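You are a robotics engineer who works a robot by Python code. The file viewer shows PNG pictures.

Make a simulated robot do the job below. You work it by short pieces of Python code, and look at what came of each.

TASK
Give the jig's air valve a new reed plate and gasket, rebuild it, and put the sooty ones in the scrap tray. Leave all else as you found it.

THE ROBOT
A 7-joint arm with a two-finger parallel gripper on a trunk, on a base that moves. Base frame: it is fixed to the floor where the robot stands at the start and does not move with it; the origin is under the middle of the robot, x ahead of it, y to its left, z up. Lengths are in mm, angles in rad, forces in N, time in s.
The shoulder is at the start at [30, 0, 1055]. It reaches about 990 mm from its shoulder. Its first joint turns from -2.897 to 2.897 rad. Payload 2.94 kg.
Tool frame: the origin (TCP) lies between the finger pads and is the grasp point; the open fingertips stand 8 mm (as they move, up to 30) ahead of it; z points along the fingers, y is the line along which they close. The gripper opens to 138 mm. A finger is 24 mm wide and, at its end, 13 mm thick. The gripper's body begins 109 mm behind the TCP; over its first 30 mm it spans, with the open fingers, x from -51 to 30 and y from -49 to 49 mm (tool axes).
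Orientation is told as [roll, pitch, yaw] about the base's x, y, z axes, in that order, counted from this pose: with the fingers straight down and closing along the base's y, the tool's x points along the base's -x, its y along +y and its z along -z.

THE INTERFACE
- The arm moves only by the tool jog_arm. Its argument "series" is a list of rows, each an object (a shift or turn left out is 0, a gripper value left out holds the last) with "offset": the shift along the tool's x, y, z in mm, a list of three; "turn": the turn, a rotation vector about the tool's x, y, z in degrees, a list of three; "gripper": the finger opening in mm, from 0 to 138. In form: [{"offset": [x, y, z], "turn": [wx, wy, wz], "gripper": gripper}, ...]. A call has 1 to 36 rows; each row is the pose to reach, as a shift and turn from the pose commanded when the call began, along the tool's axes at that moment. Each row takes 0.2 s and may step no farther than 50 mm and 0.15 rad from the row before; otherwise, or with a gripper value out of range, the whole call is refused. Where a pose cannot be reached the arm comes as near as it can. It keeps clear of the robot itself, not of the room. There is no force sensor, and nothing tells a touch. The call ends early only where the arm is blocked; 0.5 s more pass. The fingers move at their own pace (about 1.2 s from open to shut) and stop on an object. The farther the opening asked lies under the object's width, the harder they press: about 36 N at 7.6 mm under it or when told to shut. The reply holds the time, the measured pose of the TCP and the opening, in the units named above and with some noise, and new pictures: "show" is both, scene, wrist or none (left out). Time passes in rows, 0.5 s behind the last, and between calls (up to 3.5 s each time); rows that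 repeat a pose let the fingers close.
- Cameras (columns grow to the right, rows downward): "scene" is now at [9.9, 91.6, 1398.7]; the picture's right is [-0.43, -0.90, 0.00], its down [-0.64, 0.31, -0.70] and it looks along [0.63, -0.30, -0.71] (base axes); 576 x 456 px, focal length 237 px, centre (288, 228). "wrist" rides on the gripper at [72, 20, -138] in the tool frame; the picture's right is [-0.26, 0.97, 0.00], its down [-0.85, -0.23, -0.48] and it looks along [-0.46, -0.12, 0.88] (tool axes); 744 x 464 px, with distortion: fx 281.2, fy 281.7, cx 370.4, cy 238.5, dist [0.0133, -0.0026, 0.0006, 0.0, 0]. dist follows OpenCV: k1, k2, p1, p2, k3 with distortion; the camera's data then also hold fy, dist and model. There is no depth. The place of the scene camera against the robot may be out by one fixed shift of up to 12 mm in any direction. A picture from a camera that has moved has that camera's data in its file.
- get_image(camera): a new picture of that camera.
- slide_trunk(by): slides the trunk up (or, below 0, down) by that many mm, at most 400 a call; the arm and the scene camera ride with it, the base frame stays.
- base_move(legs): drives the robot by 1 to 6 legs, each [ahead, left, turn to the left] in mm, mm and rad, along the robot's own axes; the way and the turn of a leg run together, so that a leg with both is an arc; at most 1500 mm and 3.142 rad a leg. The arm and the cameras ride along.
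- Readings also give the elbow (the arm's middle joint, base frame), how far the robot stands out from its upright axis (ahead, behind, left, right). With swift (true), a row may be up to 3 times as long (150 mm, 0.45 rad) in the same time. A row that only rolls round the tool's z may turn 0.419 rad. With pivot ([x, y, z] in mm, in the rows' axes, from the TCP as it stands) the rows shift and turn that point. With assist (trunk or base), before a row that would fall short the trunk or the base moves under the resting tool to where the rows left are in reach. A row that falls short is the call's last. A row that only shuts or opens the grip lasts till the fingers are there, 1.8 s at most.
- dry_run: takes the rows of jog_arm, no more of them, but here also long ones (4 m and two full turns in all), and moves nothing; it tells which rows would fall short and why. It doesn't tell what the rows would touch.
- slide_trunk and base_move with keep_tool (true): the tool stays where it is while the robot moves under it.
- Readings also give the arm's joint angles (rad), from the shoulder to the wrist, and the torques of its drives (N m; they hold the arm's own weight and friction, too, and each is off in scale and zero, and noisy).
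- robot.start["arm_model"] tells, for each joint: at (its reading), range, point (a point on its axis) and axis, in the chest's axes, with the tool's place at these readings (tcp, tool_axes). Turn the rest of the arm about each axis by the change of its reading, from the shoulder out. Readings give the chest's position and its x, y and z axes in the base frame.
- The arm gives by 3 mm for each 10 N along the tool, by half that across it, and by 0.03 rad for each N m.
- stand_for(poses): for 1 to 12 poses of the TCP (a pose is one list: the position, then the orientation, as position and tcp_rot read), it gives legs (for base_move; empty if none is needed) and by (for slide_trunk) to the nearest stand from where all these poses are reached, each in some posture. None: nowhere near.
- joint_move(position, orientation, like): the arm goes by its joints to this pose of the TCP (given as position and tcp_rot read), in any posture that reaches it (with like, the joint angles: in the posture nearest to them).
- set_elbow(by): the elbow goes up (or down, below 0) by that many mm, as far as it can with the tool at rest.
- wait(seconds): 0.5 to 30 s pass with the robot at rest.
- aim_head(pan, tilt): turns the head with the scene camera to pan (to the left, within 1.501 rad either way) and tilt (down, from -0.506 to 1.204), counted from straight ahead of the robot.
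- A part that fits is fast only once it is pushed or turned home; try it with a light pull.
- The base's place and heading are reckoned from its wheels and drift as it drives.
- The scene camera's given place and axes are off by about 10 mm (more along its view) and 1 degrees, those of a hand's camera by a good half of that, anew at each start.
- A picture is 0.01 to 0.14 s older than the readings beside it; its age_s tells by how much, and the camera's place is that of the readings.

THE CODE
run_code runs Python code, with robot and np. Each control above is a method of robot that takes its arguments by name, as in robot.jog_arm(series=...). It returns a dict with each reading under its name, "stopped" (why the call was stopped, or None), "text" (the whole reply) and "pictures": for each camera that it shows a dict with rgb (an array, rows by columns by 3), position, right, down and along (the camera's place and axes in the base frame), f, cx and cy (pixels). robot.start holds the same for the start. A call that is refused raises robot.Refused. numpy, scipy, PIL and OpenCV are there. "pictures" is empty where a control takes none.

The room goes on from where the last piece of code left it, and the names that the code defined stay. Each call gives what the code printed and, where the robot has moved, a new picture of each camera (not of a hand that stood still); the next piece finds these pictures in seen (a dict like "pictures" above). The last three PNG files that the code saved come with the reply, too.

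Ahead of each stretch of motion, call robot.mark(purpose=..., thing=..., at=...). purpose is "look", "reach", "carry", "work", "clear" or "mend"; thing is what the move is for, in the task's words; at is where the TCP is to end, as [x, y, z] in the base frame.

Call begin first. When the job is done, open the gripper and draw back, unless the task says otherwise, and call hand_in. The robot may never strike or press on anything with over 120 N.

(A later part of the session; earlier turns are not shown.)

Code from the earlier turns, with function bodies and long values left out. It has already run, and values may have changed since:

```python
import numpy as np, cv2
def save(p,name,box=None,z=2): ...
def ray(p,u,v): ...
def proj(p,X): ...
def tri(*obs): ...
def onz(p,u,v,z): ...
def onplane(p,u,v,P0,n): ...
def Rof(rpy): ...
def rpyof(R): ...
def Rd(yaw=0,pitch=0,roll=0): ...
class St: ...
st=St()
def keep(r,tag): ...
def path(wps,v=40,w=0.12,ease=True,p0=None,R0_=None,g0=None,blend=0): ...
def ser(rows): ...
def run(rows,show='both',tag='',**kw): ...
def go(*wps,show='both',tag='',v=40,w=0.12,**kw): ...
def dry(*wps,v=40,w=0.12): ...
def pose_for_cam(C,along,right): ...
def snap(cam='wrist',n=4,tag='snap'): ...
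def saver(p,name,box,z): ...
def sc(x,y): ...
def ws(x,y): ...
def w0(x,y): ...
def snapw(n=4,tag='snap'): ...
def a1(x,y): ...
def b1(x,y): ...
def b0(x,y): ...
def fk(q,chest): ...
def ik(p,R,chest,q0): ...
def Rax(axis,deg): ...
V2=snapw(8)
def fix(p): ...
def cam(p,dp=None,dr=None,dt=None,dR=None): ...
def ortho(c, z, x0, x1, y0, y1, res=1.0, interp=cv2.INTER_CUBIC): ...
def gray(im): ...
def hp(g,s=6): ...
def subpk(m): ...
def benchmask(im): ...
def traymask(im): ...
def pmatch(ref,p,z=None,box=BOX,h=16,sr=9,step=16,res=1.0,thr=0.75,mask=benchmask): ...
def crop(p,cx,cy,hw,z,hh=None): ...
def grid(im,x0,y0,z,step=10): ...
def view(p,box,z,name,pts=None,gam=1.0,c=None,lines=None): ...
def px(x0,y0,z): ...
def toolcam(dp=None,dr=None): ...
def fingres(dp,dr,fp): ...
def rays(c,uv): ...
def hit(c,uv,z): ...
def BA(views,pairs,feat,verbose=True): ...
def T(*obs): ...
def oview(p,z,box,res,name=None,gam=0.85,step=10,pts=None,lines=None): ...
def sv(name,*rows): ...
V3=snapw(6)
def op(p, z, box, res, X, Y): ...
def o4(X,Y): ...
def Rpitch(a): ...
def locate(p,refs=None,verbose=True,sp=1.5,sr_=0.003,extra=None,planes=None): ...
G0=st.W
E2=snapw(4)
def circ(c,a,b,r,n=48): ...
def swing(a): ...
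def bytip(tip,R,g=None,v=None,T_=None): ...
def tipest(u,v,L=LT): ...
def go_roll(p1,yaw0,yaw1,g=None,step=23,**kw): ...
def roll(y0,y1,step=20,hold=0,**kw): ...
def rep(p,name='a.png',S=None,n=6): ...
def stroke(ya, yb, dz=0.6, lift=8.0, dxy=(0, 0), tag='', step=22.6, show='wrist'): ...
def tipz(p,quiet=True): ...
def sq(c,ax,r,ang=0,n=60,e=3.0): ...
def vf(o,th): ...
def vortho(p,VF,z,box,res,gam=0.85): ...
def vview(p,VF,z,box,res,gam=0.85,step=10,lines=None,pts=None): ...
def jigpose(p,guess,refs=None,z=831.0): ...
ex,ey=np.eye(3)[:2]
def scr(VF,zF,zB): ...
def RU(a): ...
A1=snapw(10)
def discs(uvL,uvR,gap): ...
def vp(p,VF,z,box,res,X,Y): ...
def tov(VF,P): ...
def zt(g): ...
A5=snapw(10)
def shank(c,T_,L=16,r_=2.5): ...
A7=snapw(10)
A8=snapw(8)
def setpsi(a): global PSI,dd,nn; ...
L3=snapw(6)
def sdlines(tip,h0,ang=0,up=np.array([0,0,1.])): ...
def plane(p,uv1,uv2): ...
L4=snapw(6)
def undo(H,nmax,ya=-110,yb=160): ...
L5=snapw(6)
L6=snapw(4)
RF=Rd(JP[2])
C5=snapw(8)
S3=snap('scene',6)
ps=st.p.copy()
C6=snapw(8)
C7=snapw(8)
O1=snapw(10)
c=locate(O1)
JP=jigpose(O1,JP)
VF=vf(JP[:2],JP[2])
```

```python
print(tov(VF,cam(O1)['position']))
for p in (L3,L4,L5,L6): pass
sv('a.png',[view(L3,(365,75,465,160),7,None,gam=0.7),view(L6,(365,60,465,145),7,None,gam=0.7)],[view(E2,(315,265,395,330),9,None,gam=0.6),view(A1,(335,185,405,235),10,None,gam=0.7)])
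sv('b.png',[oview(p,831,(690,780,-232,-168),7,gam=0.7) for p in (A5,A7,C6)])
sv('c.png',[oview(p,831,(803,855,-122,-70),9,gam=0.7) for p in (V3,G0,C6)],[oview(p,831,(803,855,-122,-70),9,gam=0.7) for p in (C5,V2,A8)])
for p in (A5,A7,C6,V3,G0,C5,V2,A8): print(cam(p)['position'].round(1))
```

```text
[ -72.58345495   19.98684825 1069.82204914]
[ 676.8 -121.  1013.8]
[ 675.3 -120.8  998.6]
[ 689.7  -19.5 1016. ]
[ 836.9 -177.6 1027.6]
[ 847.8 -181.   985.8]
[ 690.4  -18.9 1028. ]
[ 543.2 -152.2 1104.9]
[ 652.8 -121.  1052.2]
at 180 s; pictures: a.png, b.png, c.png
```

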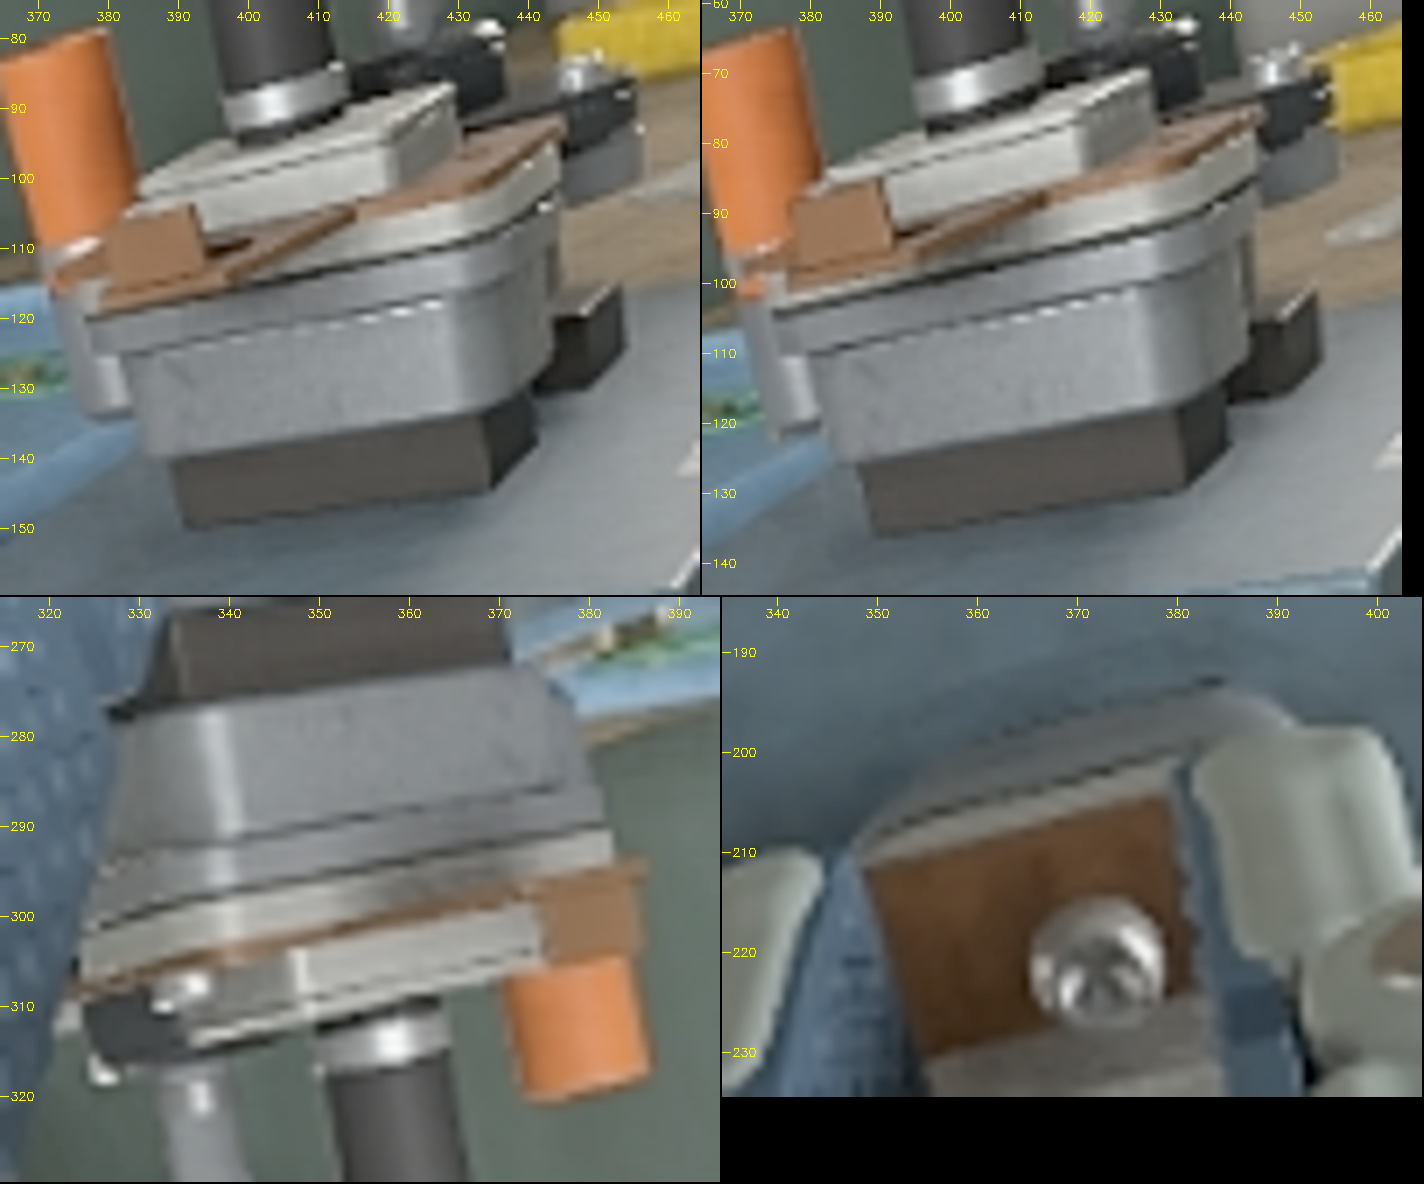

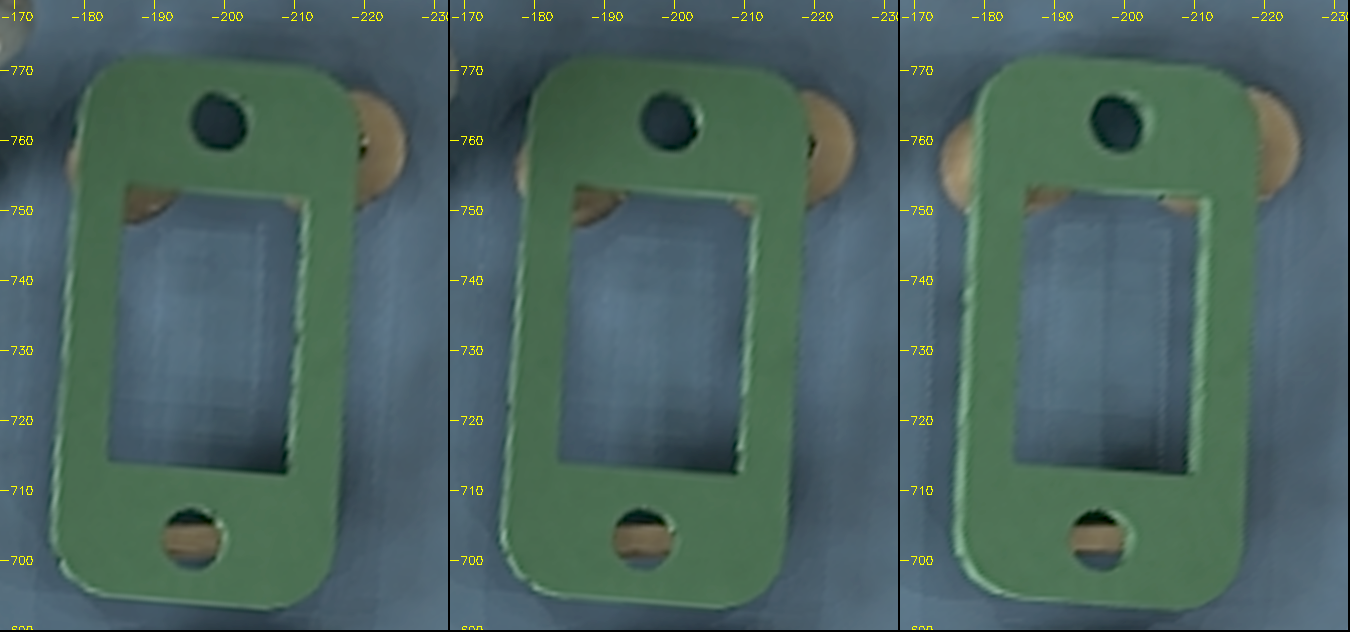

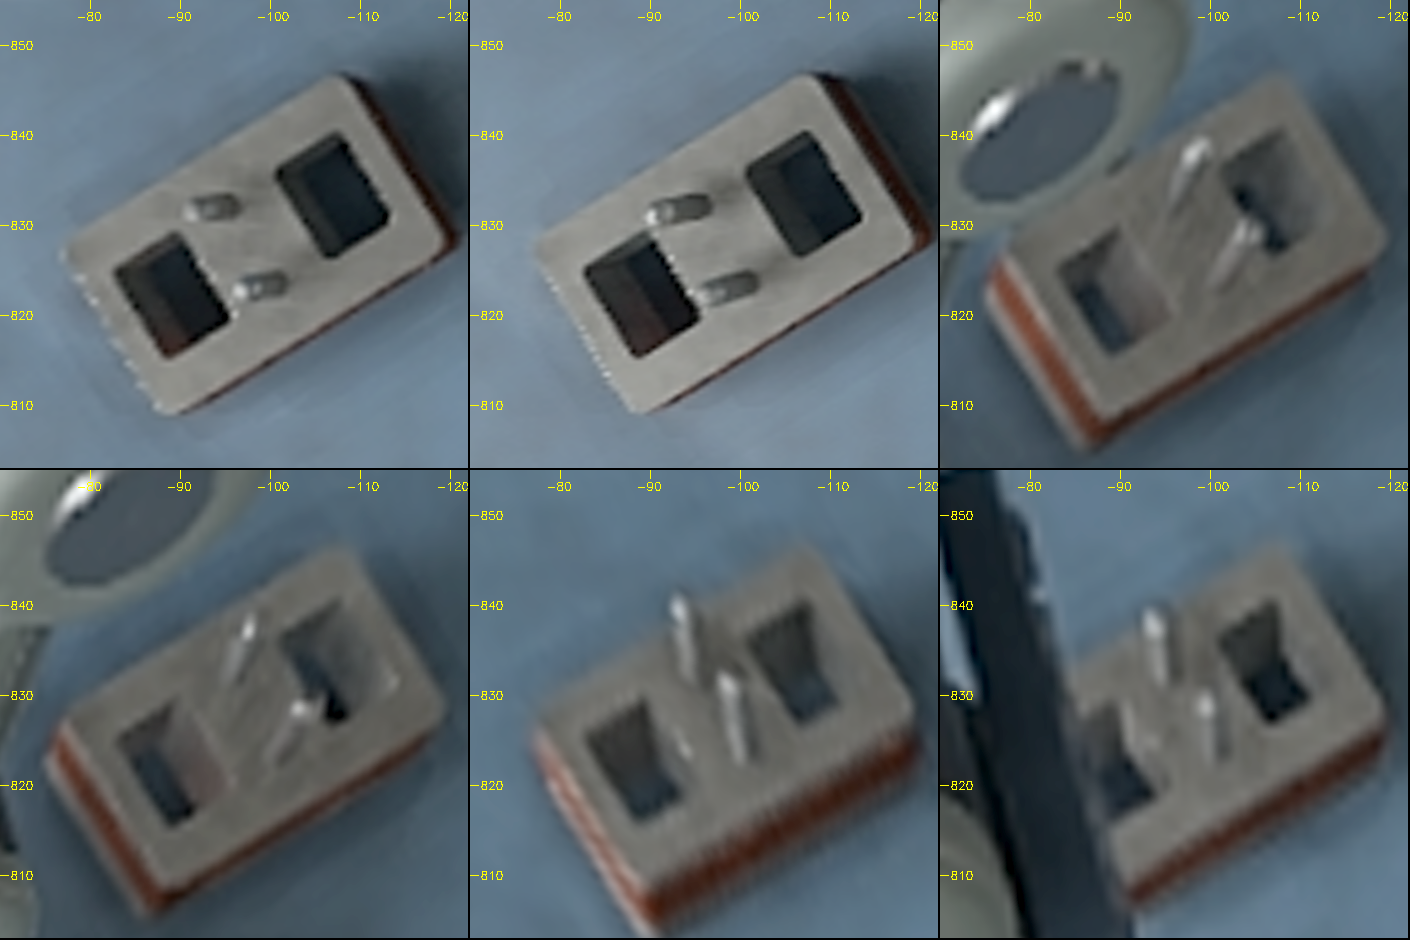

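```python
st.p=c['tcp'].copy();JP=np.array([532.25,-85.9,14.5]);VF=vf(JP[:2],JP[2]);RF=Rd(JP[2])
def rect(VF,a0,b0,L,Wd,z,ang=0):
    c_,s_=np.cos(np.radians(ang)),np.sin(np.radians(ang))
    return np.array([VF(a0+c_*x-s_*y,b0+s_*x+c_*y,z) for x,y in ((-L/2,-Wd/2),(L/2,-Wd/2),(L/2,Wd/2),(-L/2,Wd/2),(-L/2,-Wd/2))])
robot.mark(purpose='reach',thing='sooty reed plate',at=[float(x) for x in VF(0,0,902)])
r=go((VF(0,0,935),RF,28.5),(VF(0,0,912.5),RF,28.5,8),tag='overPlate')
O2=snapw(10);c=locate(O2);print(tov(VF,c['tcp']))
L_=[rect(VF,0,0,77.2,39.3,874.5),rect(VF,0,0,38,23.5,882),rect(VF,0,0,32.6,18.8,885.3),circ(VF(-30,0,877.9),ex,ey,4.25),circ(VF(30,0,877.9),ex,ey,4.25)]
sv('a.png',[view(O2,(315,150,415,275),7,None,gam=0.6,lines=L_),view(O2,(315,150,415,275),7,None,gam=0.6)])
```

```text
t 181.6 pos [533.7, -86.0, 912.4] err [ 1.5 -0.1 -0.1] rot [ 0.  -0.3 14.6] rerr [ 0.07 -0.28  0.05] gap 28.1 
  q [-0.161, 0.461, 0.009, 2.115, -0.009, 0.562, -0.079] tq [0.42, -14.89, 0.78, -3.78, 0.01, -0.02, 0.05] log 150
snap wrist log 151 None
locate n 1212 res px 0.06 tcp [532.28 -84.98 912.78] vs cmd [0.03 0.92 0.28] rot vs cmd [-0.05 -0.02  0.08] dt [-0.2 -0.6 -0.6] sd [0.11 0.17 0.11]
[2.60526140e-01 8.85527062e-01 9.12783651e+02]
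at 182 s; pictures: scene, wrist, a.png
```

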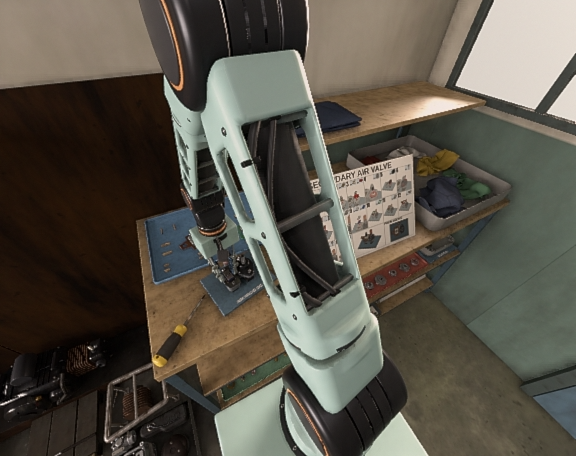

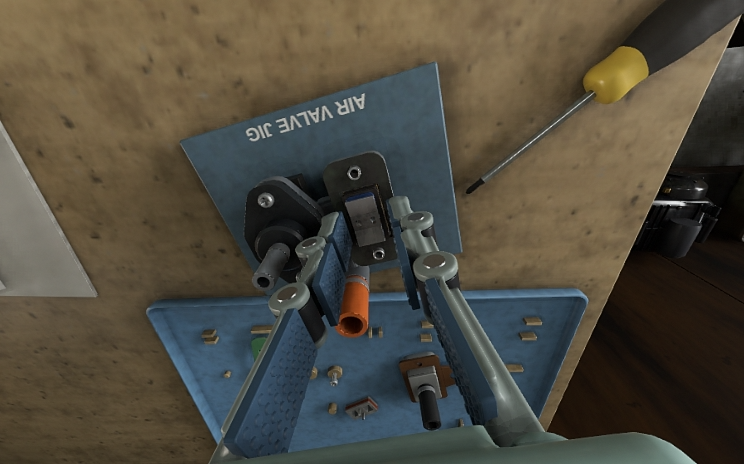

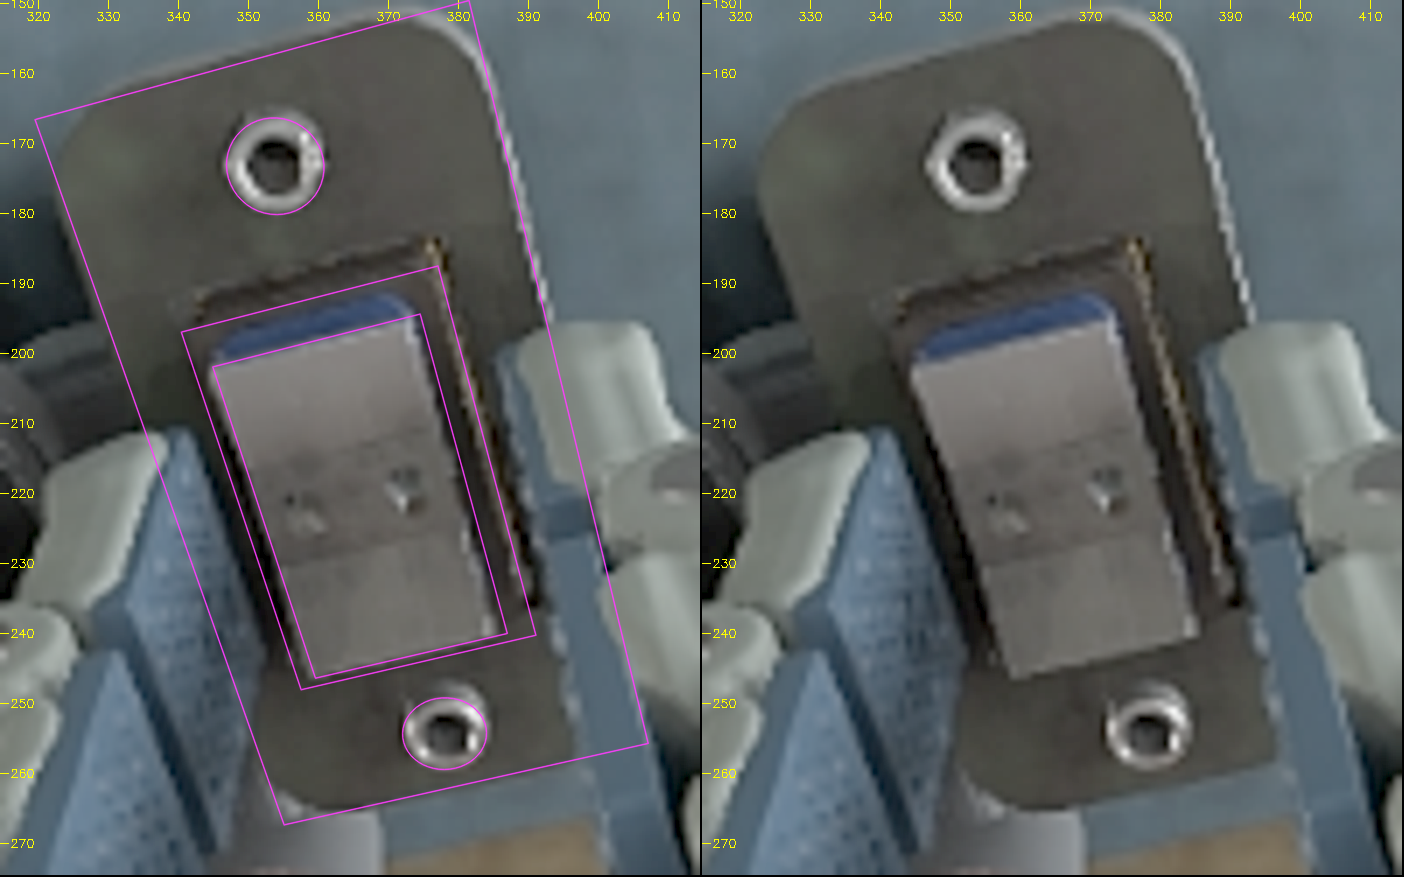

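```python
st.p=c['tcp'].copy()
r=go((VF(0,-0.2,909),RF,28.5,4),(VF(0,-0.2,899.7),RF,28.5,3.2),tag='landGasket')
O3=snapw(10);c=locate(O3);print(tov(VF,c['tcp']))
sv('a.png',[view(O3,(315,150,415,275),7,None,gam=0.6,lines=L_),view(O3,(315,150,415,275),7,None,gam=0.6)])
```

```text
t 182.6 pos [532.5, -85.1, 905.1] err [0.2 1.  5.4] rot [ 0.1 -0.3 14.5] rerr [ 0.14 -0.32 -0.  ] gap 28.1 
  q [-0.157, 0.482, 0.01, 2.117, -0.009, 0.539, -0.082] tq [0.73, -9.57, 0.91, -2.04, 0.04, -0.62, -0.05] log 153
snap wrist log 154 None
locate n 1108 res px 0.07 tcp [532.66 -86.16 904.16] vs cmd [ 0.36 -0.06  4.46] rot vs cmd [-0.   -0.13  0.06] dt [ 0.9  0.5 -0.8] sd [0.11 0.16 0.1 ]
[ 3.34068670e-01 -3.52854579e-01  9.04156738e+02]
at 183 s; pictures: scene, wrist, a.png
```

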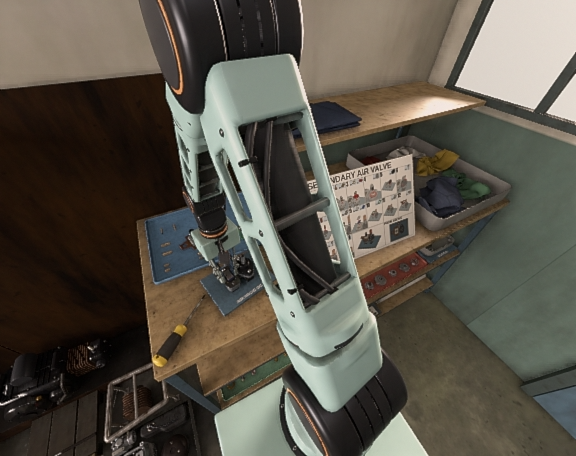

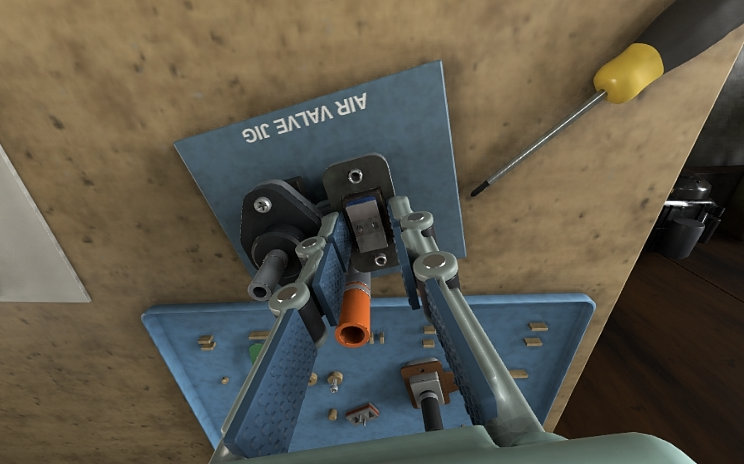

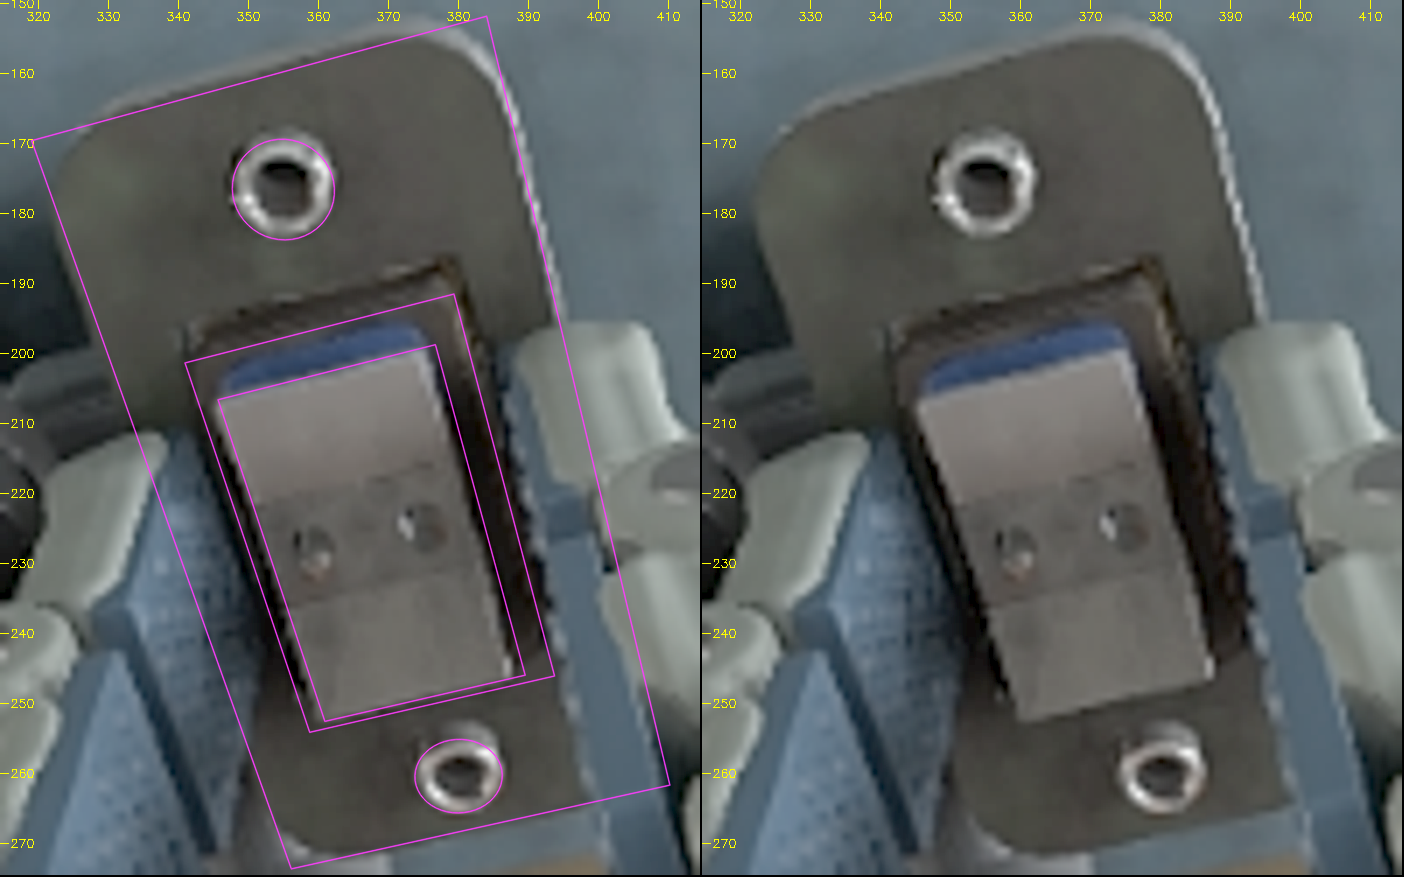

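```python
def ztt(g): return zt(g)+2.7
pg=VF(0,-0.2,905.3)
r=go((pg,RF,28.5),(pg,RF,28.5),(pg,RF,19.5),tag='gripPlate')
O4=snapw(10);c4=locate(O4);print(tov(VF,c4['tcp']))
robot.mark(purpose='work',thing='sooty reed plate: lift it out',at=[float(x) for x in pg+[0,0,4]])
r=go((pg+[0,0,4],RF,19.5,1.4),tag='pullPlate')
O5=snapw(10);c=locate(O5);print(tov(VF,c['tcp']))
sv('a.png',[view(p,(315,150,415,275),7,None,gam=0.6) for p in (O4,O5)])
```

```text
t 183.6 pos [532.2, -87.1, 905.1] err [-0.1 -1.  -0.2] rot [ 0.1 -0.1 14.6] rerr [ 0.07 -0.04  0.05] gap 23.1 
  q [-0.159, 0.478, 0.01, 2.121, -0.009, 0.541, -0.08] tq [0.26, -14.5, 0.86, -3.93, 0.0, -0.03, 0.02] log 156
snap wrist log 157 None
locate n 1095 res px 0.07 tcp [531.7  -85.84 904.34] vs cmd [-0.6   0.26 -0.96] rot vs cmd [-0.03 -0.01  0.07] dt [ 0.1 -0.5 -1.4] sd [0.11 0.16 0.1 ]
[-5.21316270e-01  1.98805484e-01  9.04342781e+02]
t 184.6 pos [532.4, -85.4, 909.1] err [ 0.1  0.7 -0.2] rot [ 0.1 -0.1 14.6] rerr [ 0.08 -0.1   0.05] gap 23.1 
  q [-0.159, 0.468, 0.01, 2.121, -0.009, 0.55, -0.08] tq [0.4, -15.14, 0.79, -4.12, -0.01, 0.11, 0.0] log 159
snap wrist log 160 None
locate n 1160 res px 0.07 tcp [531.57 -85.92 908.1 ] vs cmd [-0.73  0.18 -1.2 ] rot vs cmd [-0.04 -0.04  0.07] dt [-0.2 -0.1 -0.4] sd [0.11 0.16 0.1 ]
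[-6.66506812e-01  1.56256455e-01  9.08098933e+02]
at 185 s; pictures: scene, wrist, a.png
```

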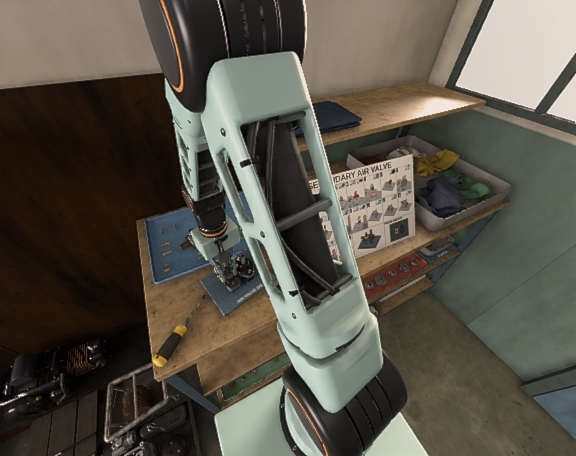

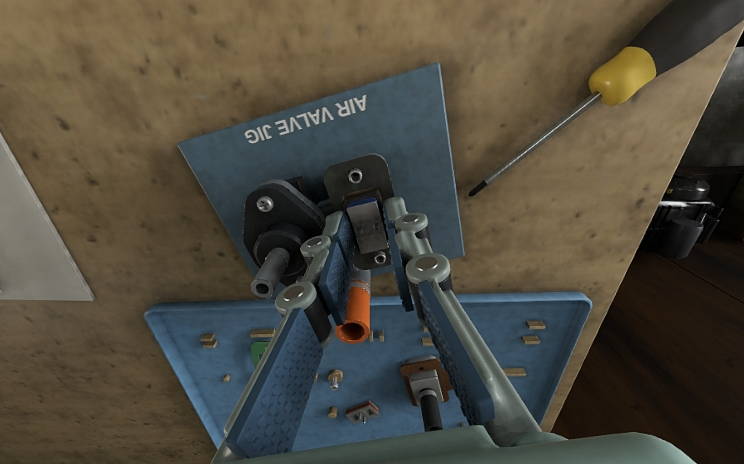

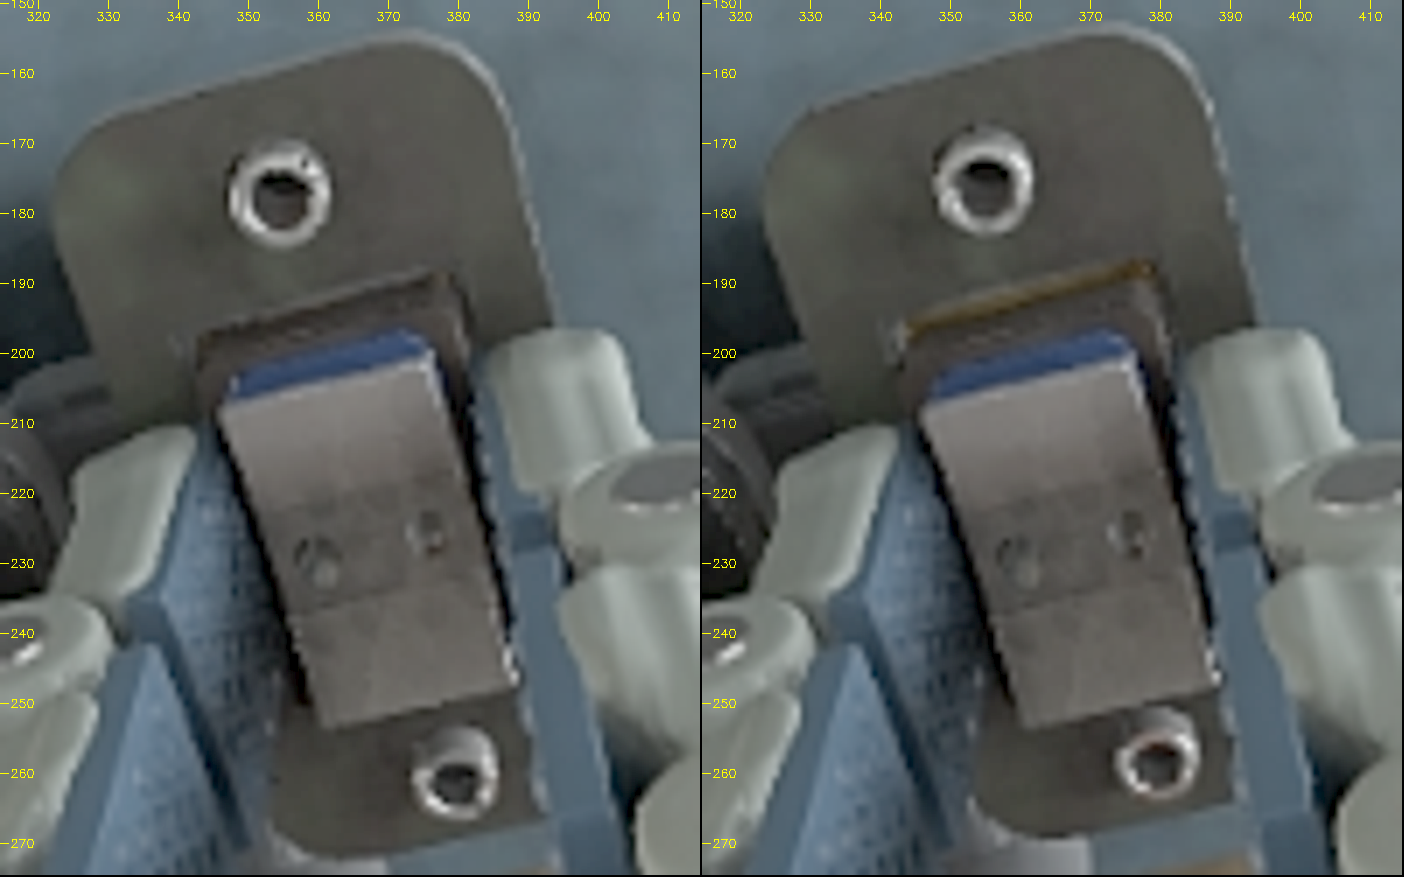

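```python
PLATE_SEAT=(c4['tcp'].copy(),c4['R'].copy());st.p=c['tcp'].copy()
po=np.array([690,32,854.0])
robot.mark(purpose='carry',thing='sooty reed plate with reed and stopper, to the tray',at=[float(x) for x in po])
r=go((st.p+[0,0,14],RF,19.5,7),(VF(2,12,945),RF,19.5,16),(np.array([570,-20,950]),RF,19.5,24),(np.array([660,24,915]),RF,19.5,28),(po+[-3,0,25],RF,19.5,18),(po+[0,0,7],RF,19.5,9),tag='overTrayP')
P1=snapw(8);c=locate(P1);st.p=c['tcp'].copy();po=np.r_[st.p[:2],853.0]
r=go((po,RF,19.5,2.7),tag='setP')
P2=snapw(8);c=locate(P2)
sv('a.png',[view(p,(315,165,415,275),7,None,gam=0.6) for p in (P1,P2)])
```

```text
t 188.3 pos [689.2, 32.8, 862.9] err [-0.8  0.8  1.9] rot [-0.1 -0.1 14.6] rerr [-0.03 -0.13  0.05] gap 23.1 
  q [-0.305, 0.92, 0.024, 1.395, -0.028, 0.824, 0.084] tq [0.33, -22.18, 0.67, -5.41, 0.01, -0.04, 0.03] log 162
snap wrist log 163 None
locate n 350 res px 0.14 tcp [689.21  32.49 861.6 ] vs cmd [-0.79  0.49  0.6 ] rot vs cmd [-0.07 -0.01  0.05] dt [ 0.1  0.6 -1.7] sd [0.11 0.1  0.16]
t 189.3 pos [691.3, 33.2, 856.0] err [2.1 0.7 3. ] rot [ 0.1 -0.1 14.6] rerr [ 0.08 -0.1   0.05] gap 23.1 
  q [-0.305, 0.934, 0.024, 1.384, -0.028, 0.82, 0.084] tq [0.39, -18.14, 1.04, -4.48, 0.0, -0.44, 0.02] log 165
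snap wrist log 166 None
locate n 336 res px 0.12 tcp [690.51  32.77 856.23] vs cmd [1.3  0.28 3.23] rot vs cmd [-0.06 -0.03  0.06] dt [ 0.2  0.3 -0.3] sd [0.1  0.1  0.15]
at 189 s; pictures: scene, wrist, a.png
```

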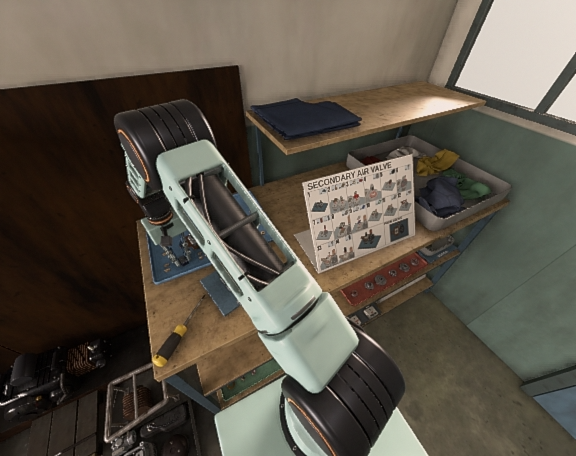

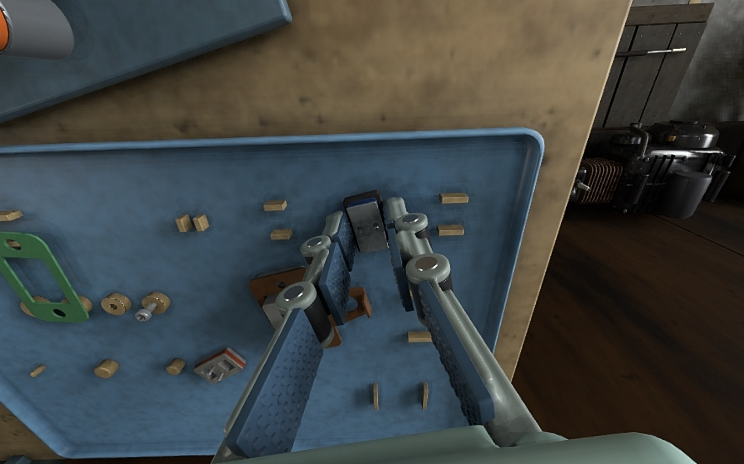

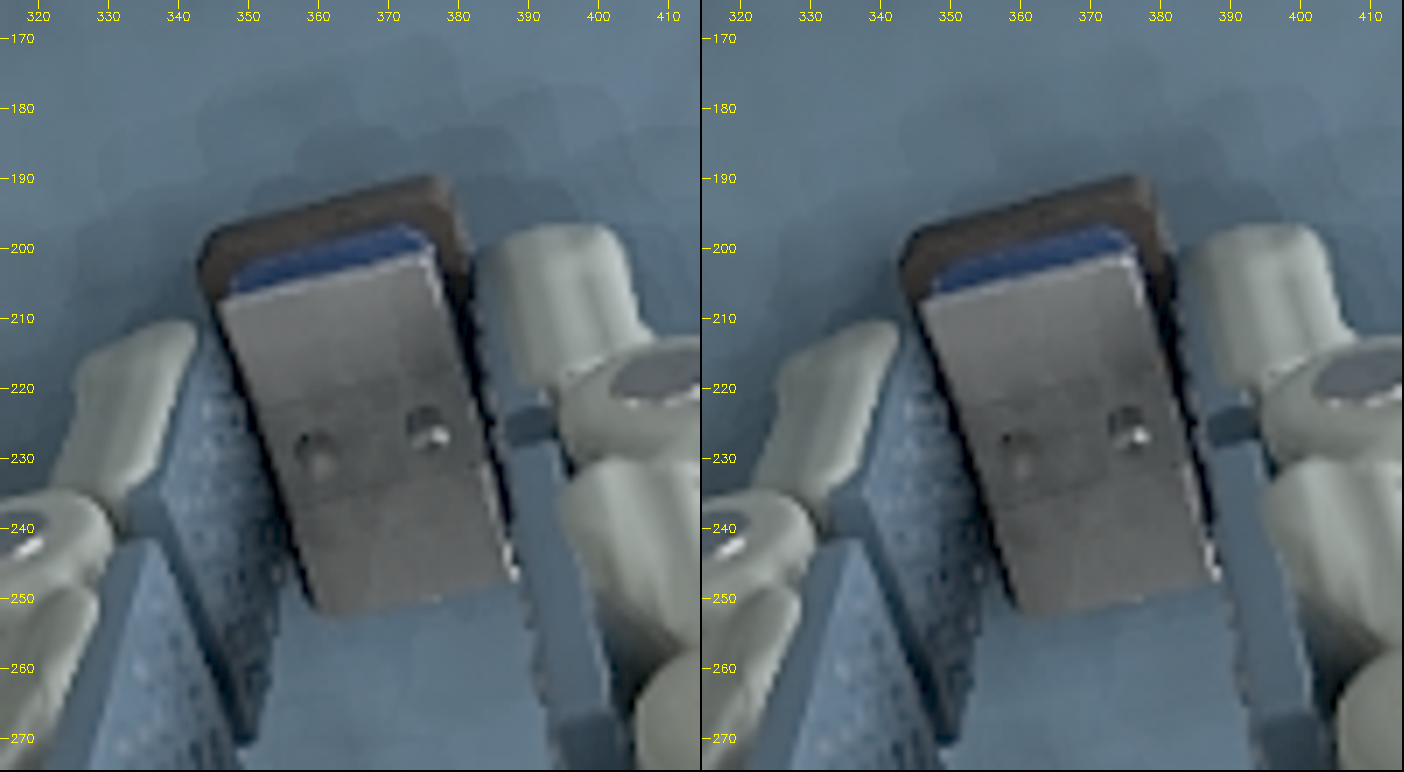

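```python
OLDP=(c['tcp'].copy(),c['R'].copy())
robot.mark(purpose='clear',thing='sooty reed plate',at=[float(x) for x in po+[0,0,30]])
r=go((po+[0,0,2.6],RF,19.5),(po+[0,0,2.6],RF,32),(po+[0,0,26],RF,32,12),tag='relP')
P3=snapw(10);c=locate(P3);st.p=c['tcp'].copy()
view(P3,(315,155,415,265),8,'b.png',gam=0.6);
RG=Rd(JP[2]-90)
robot.mark(purpose='reach',thing='sooty gasket',at=[float(x) for x in VF(0,3,901)])
r=go((np.array([670,25,935]),Rd(0),60),(np.array([590,-15,965]),Rd(-45),86),(VF(0,8,950),RG,86),(VF(0,3,915),RG,86,12),w=0.14,tag='overGasket')
G1=snapw(10);c=locate(G1);print(tov(VF,c['tcp']));jigpose(G1,JP)
L_=[rect(VF,0,0,77.2,39.3,874.5),circ(VF(-30,0,877.9),ex,ey,4.25),circ(VF(30,0,877.9),ex,ey,4.25)]
sv('a.png',[view(G1,(280,150,470,280),7,None,gam=0.6,lines=L_)])
sv('c.png',vview(G1,VF,873,(-50,70,-45,40),9,gam=0.6))
```

```text
t 190.8 pos [691.7, 33.2, 879.6] err [2.5 0.7 0.6] rot [ 0.1 -0.1 14.6] rerr [ 0.08 -0.1   0.05] gap 32.2 
  q [-0.305, 0.89, 0.026, 1.393, -0.028, 0.855, 0.084] tq [0.94, -21.05, 0.78, -5.51, 0.03, 0.13, 0.0] log 168
snap wrist log 169 None
locate n 370 res px 0.13 tcp [689.33  33.02 878.88] vs cmd [ 0.13  0.53 -0.12] rot vs cmd [-0.   -0.06  0.06] dt [ 0.2  0.7 -1.3] sd [0.12 0.12 0.17]
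t 194.2 pos [533.7, -84.0, 914.9] err [ 2.2 -1.  -0.1] rot [ -0.1   0.1 -75.4] rerr [0.03 0.13 0.1 ] gap 85.7 
  q [-0.456, 0.48, -0.332, 2.108, 0.276, 0.593, 1.243] tq [0.32, -15.03, -0.49, -3.65, 0.0, -0.09, 0.0] log 171
snap wrist log 172 None
locate n 649 res px 0.1 tcp [533.83 -83.07 914.25] vs cmd [ 2.34 -0.07 -0.75] rot vs cmd [0.23 0.17 0.06] dt [ 1.3 -0.8 -0.7] sd [0.14 0.12 0.14]
[  2.24365755   2.34698614 914.24625658]
jig [531.59 -86.64  14.48] 54 0.18
at 194 s; pictures: scene, wrist, b.png, a.png, c.png
```

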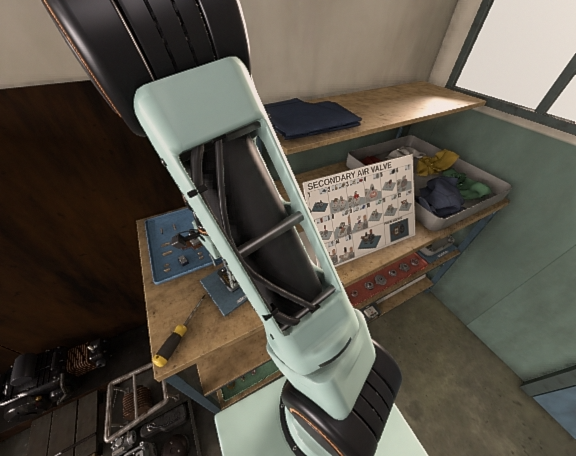

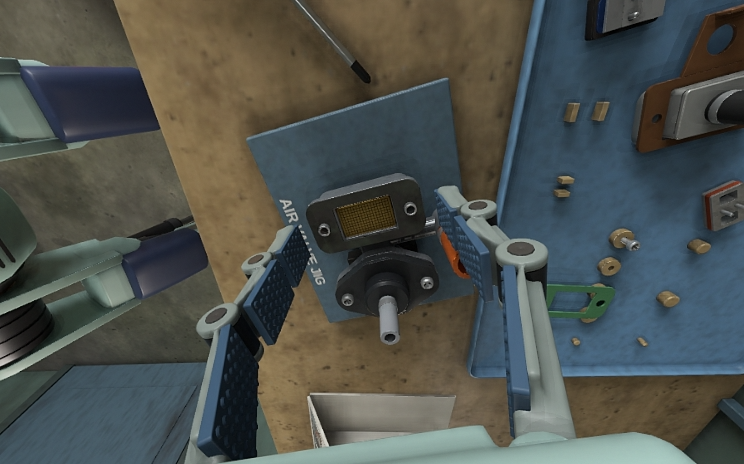

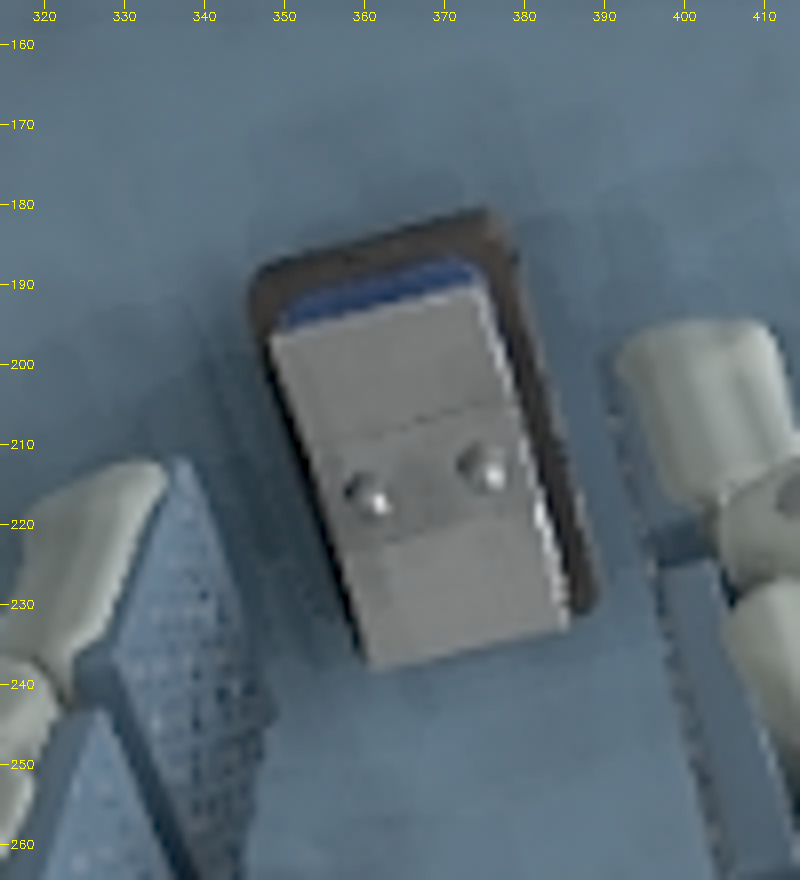

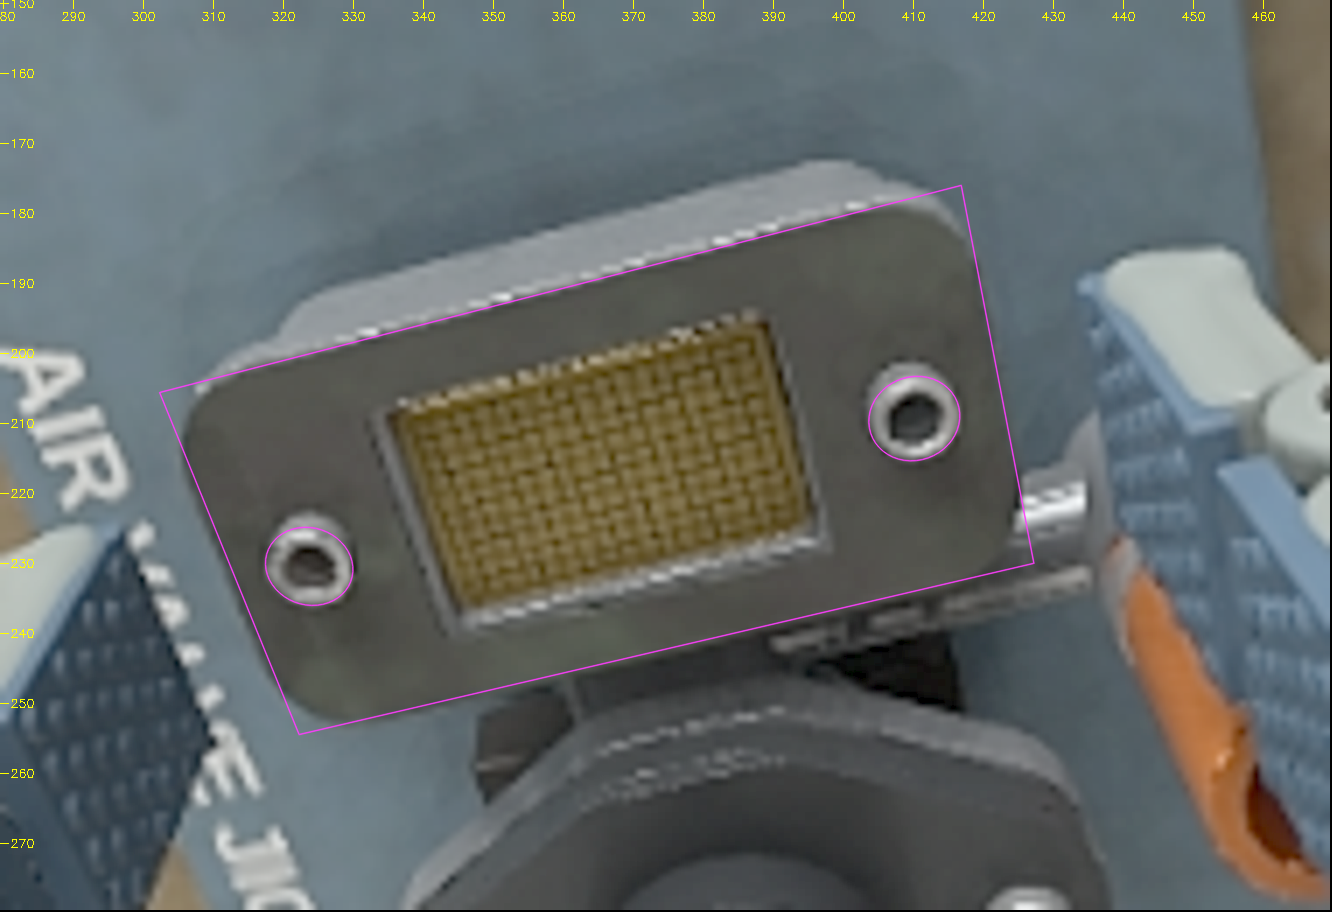

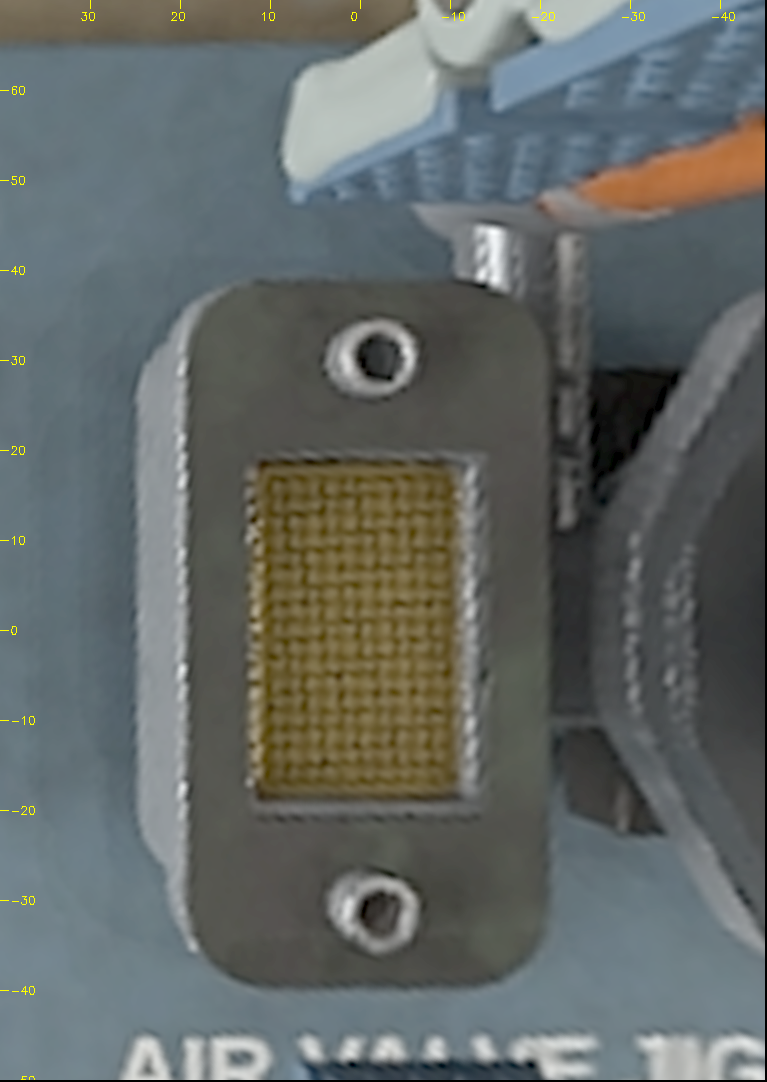

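```python
f=px(280,150,7)
st.p=c['tcp'].copy()
ZG=904.16+zt(77.2)-zt(28.1);print('TCP for tips at gasket top',ZG)
tg=VF(-0.2,2.5,ZG-1.1)
r=go((tg+[0,0,5],RG,86,5),(tg,RG,86,2.5),tag='atGasket')
G2=snapw(10);c=locate(G2);print(tov(VF,c['tcp']))
sv('a.png',[view(G2,(240,165,500,290),5,None,gam=0.6,lines=L_)])
```

```text
TCP for tips at gasket top 901.7195502677537
t 195.2 pos [531.4, -82.6, 901.5] err [-0.   0.9  0.9] rot [ -0.1   0.1 -75.4] rerr [0.03 0.13 0.1 ] gap 85.7 
  q [-0.443, 0.506, -0.318, 2.121, 0.293, 0.557, 1.229] tq [0.56, -14.8, -0.34, -3.4, 0.03, -0.07, -0.06] log 174
snap wrist log 175 None
locate n 576 res px 0.1 tcp [531.05 -83.24 901.79] vs cmd [-0.38  0.29  1.17] rot vs cmd [0.24 0.17 0.03] dt [ 1.8 -0.9 -1.4] sd [0.13 0.11 0.13]
[-4.94428375e-01  2.87929746e+00  9.01785283e+02]
at 195 s; pictures: scene, wrist, a.png
```

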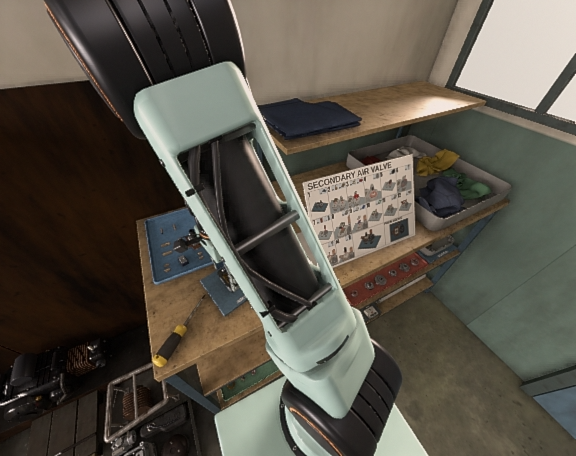

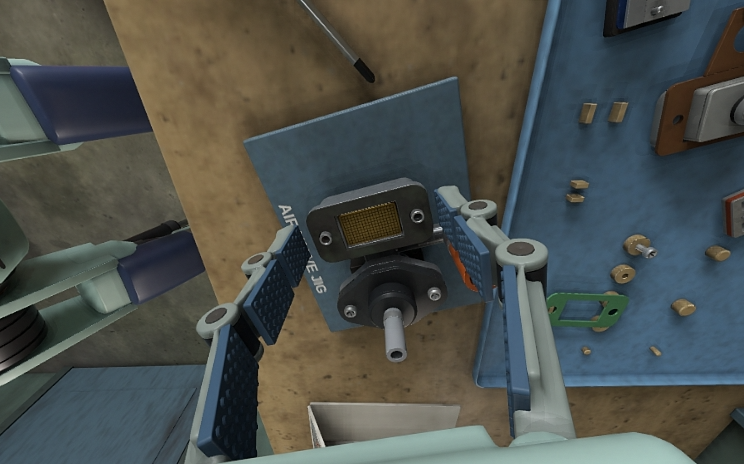

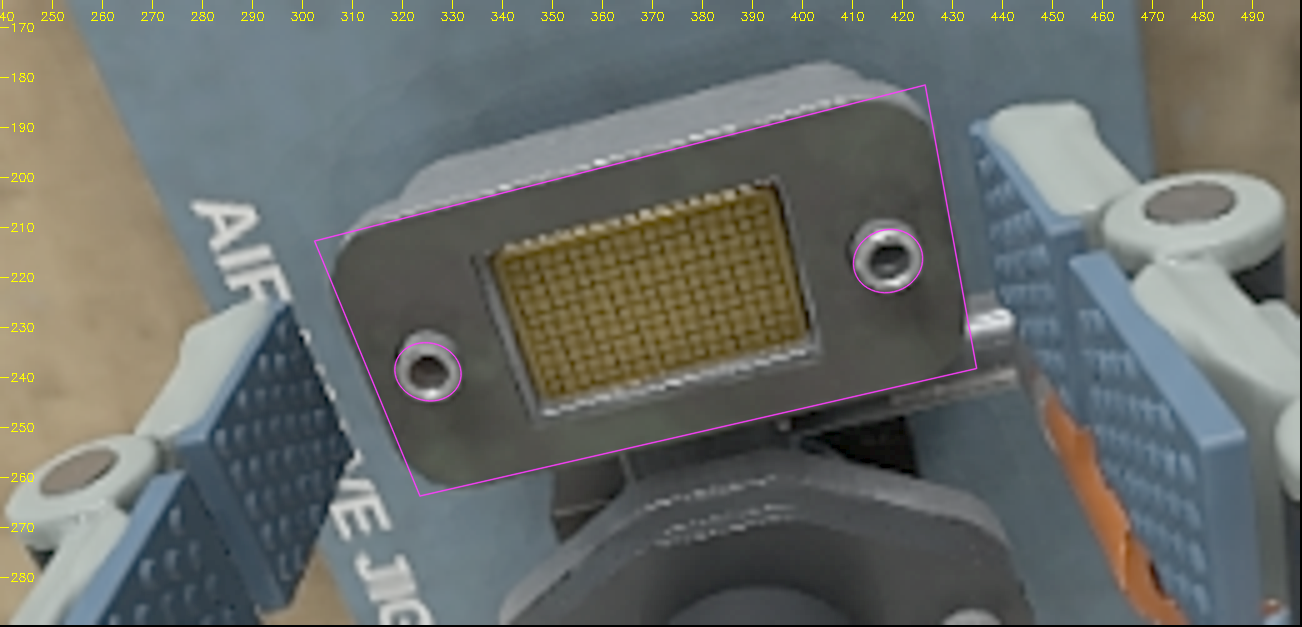

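```python
r=go((st.p+[0.2,0,-1.2],RG,86),(st.p+[0.2,0,-1.2],RG,86),(st.p+[0.2,0,-1.2],RG,74),tag='pinchGasket')
G3=snapw(10);c=locate(G3);print(tov(VF,c['tcp']))
sv('a.png',[view(G3,(240,165,500,290),5,None,gam=0.6)])
f=px(240,165,5)
```

```text
t 196.1 pos [532.4, -83.0, 903.4] err [0.8 0.5 4. ] rot [  0.    0.1 -75.4] rerr [0.06 0.01 0.1 ] gap 74.3 
  q [-0.443, 0.506, -0.318, 2.115, 0.291, 0.56, 1.23] tq [0.11, -11.89, -0.52, -1.69, -0.19, 0.62, 0.04] log 177
snap wrist log 178 None
locate n 560 res px 0.1 tcp [532.1  -83.   901.51] vs cmd [0.47 0.53 2.09] rot vs cmd [0.28 0.05 0.02] dt [ 1.1 -0.5 -1.5] sd [0.13 0.11 0.13]
[5.84455615e-01 2.84761209e+00 9.01510714e+02]
at 196 s; pictures: scene, wrist, a.png
```

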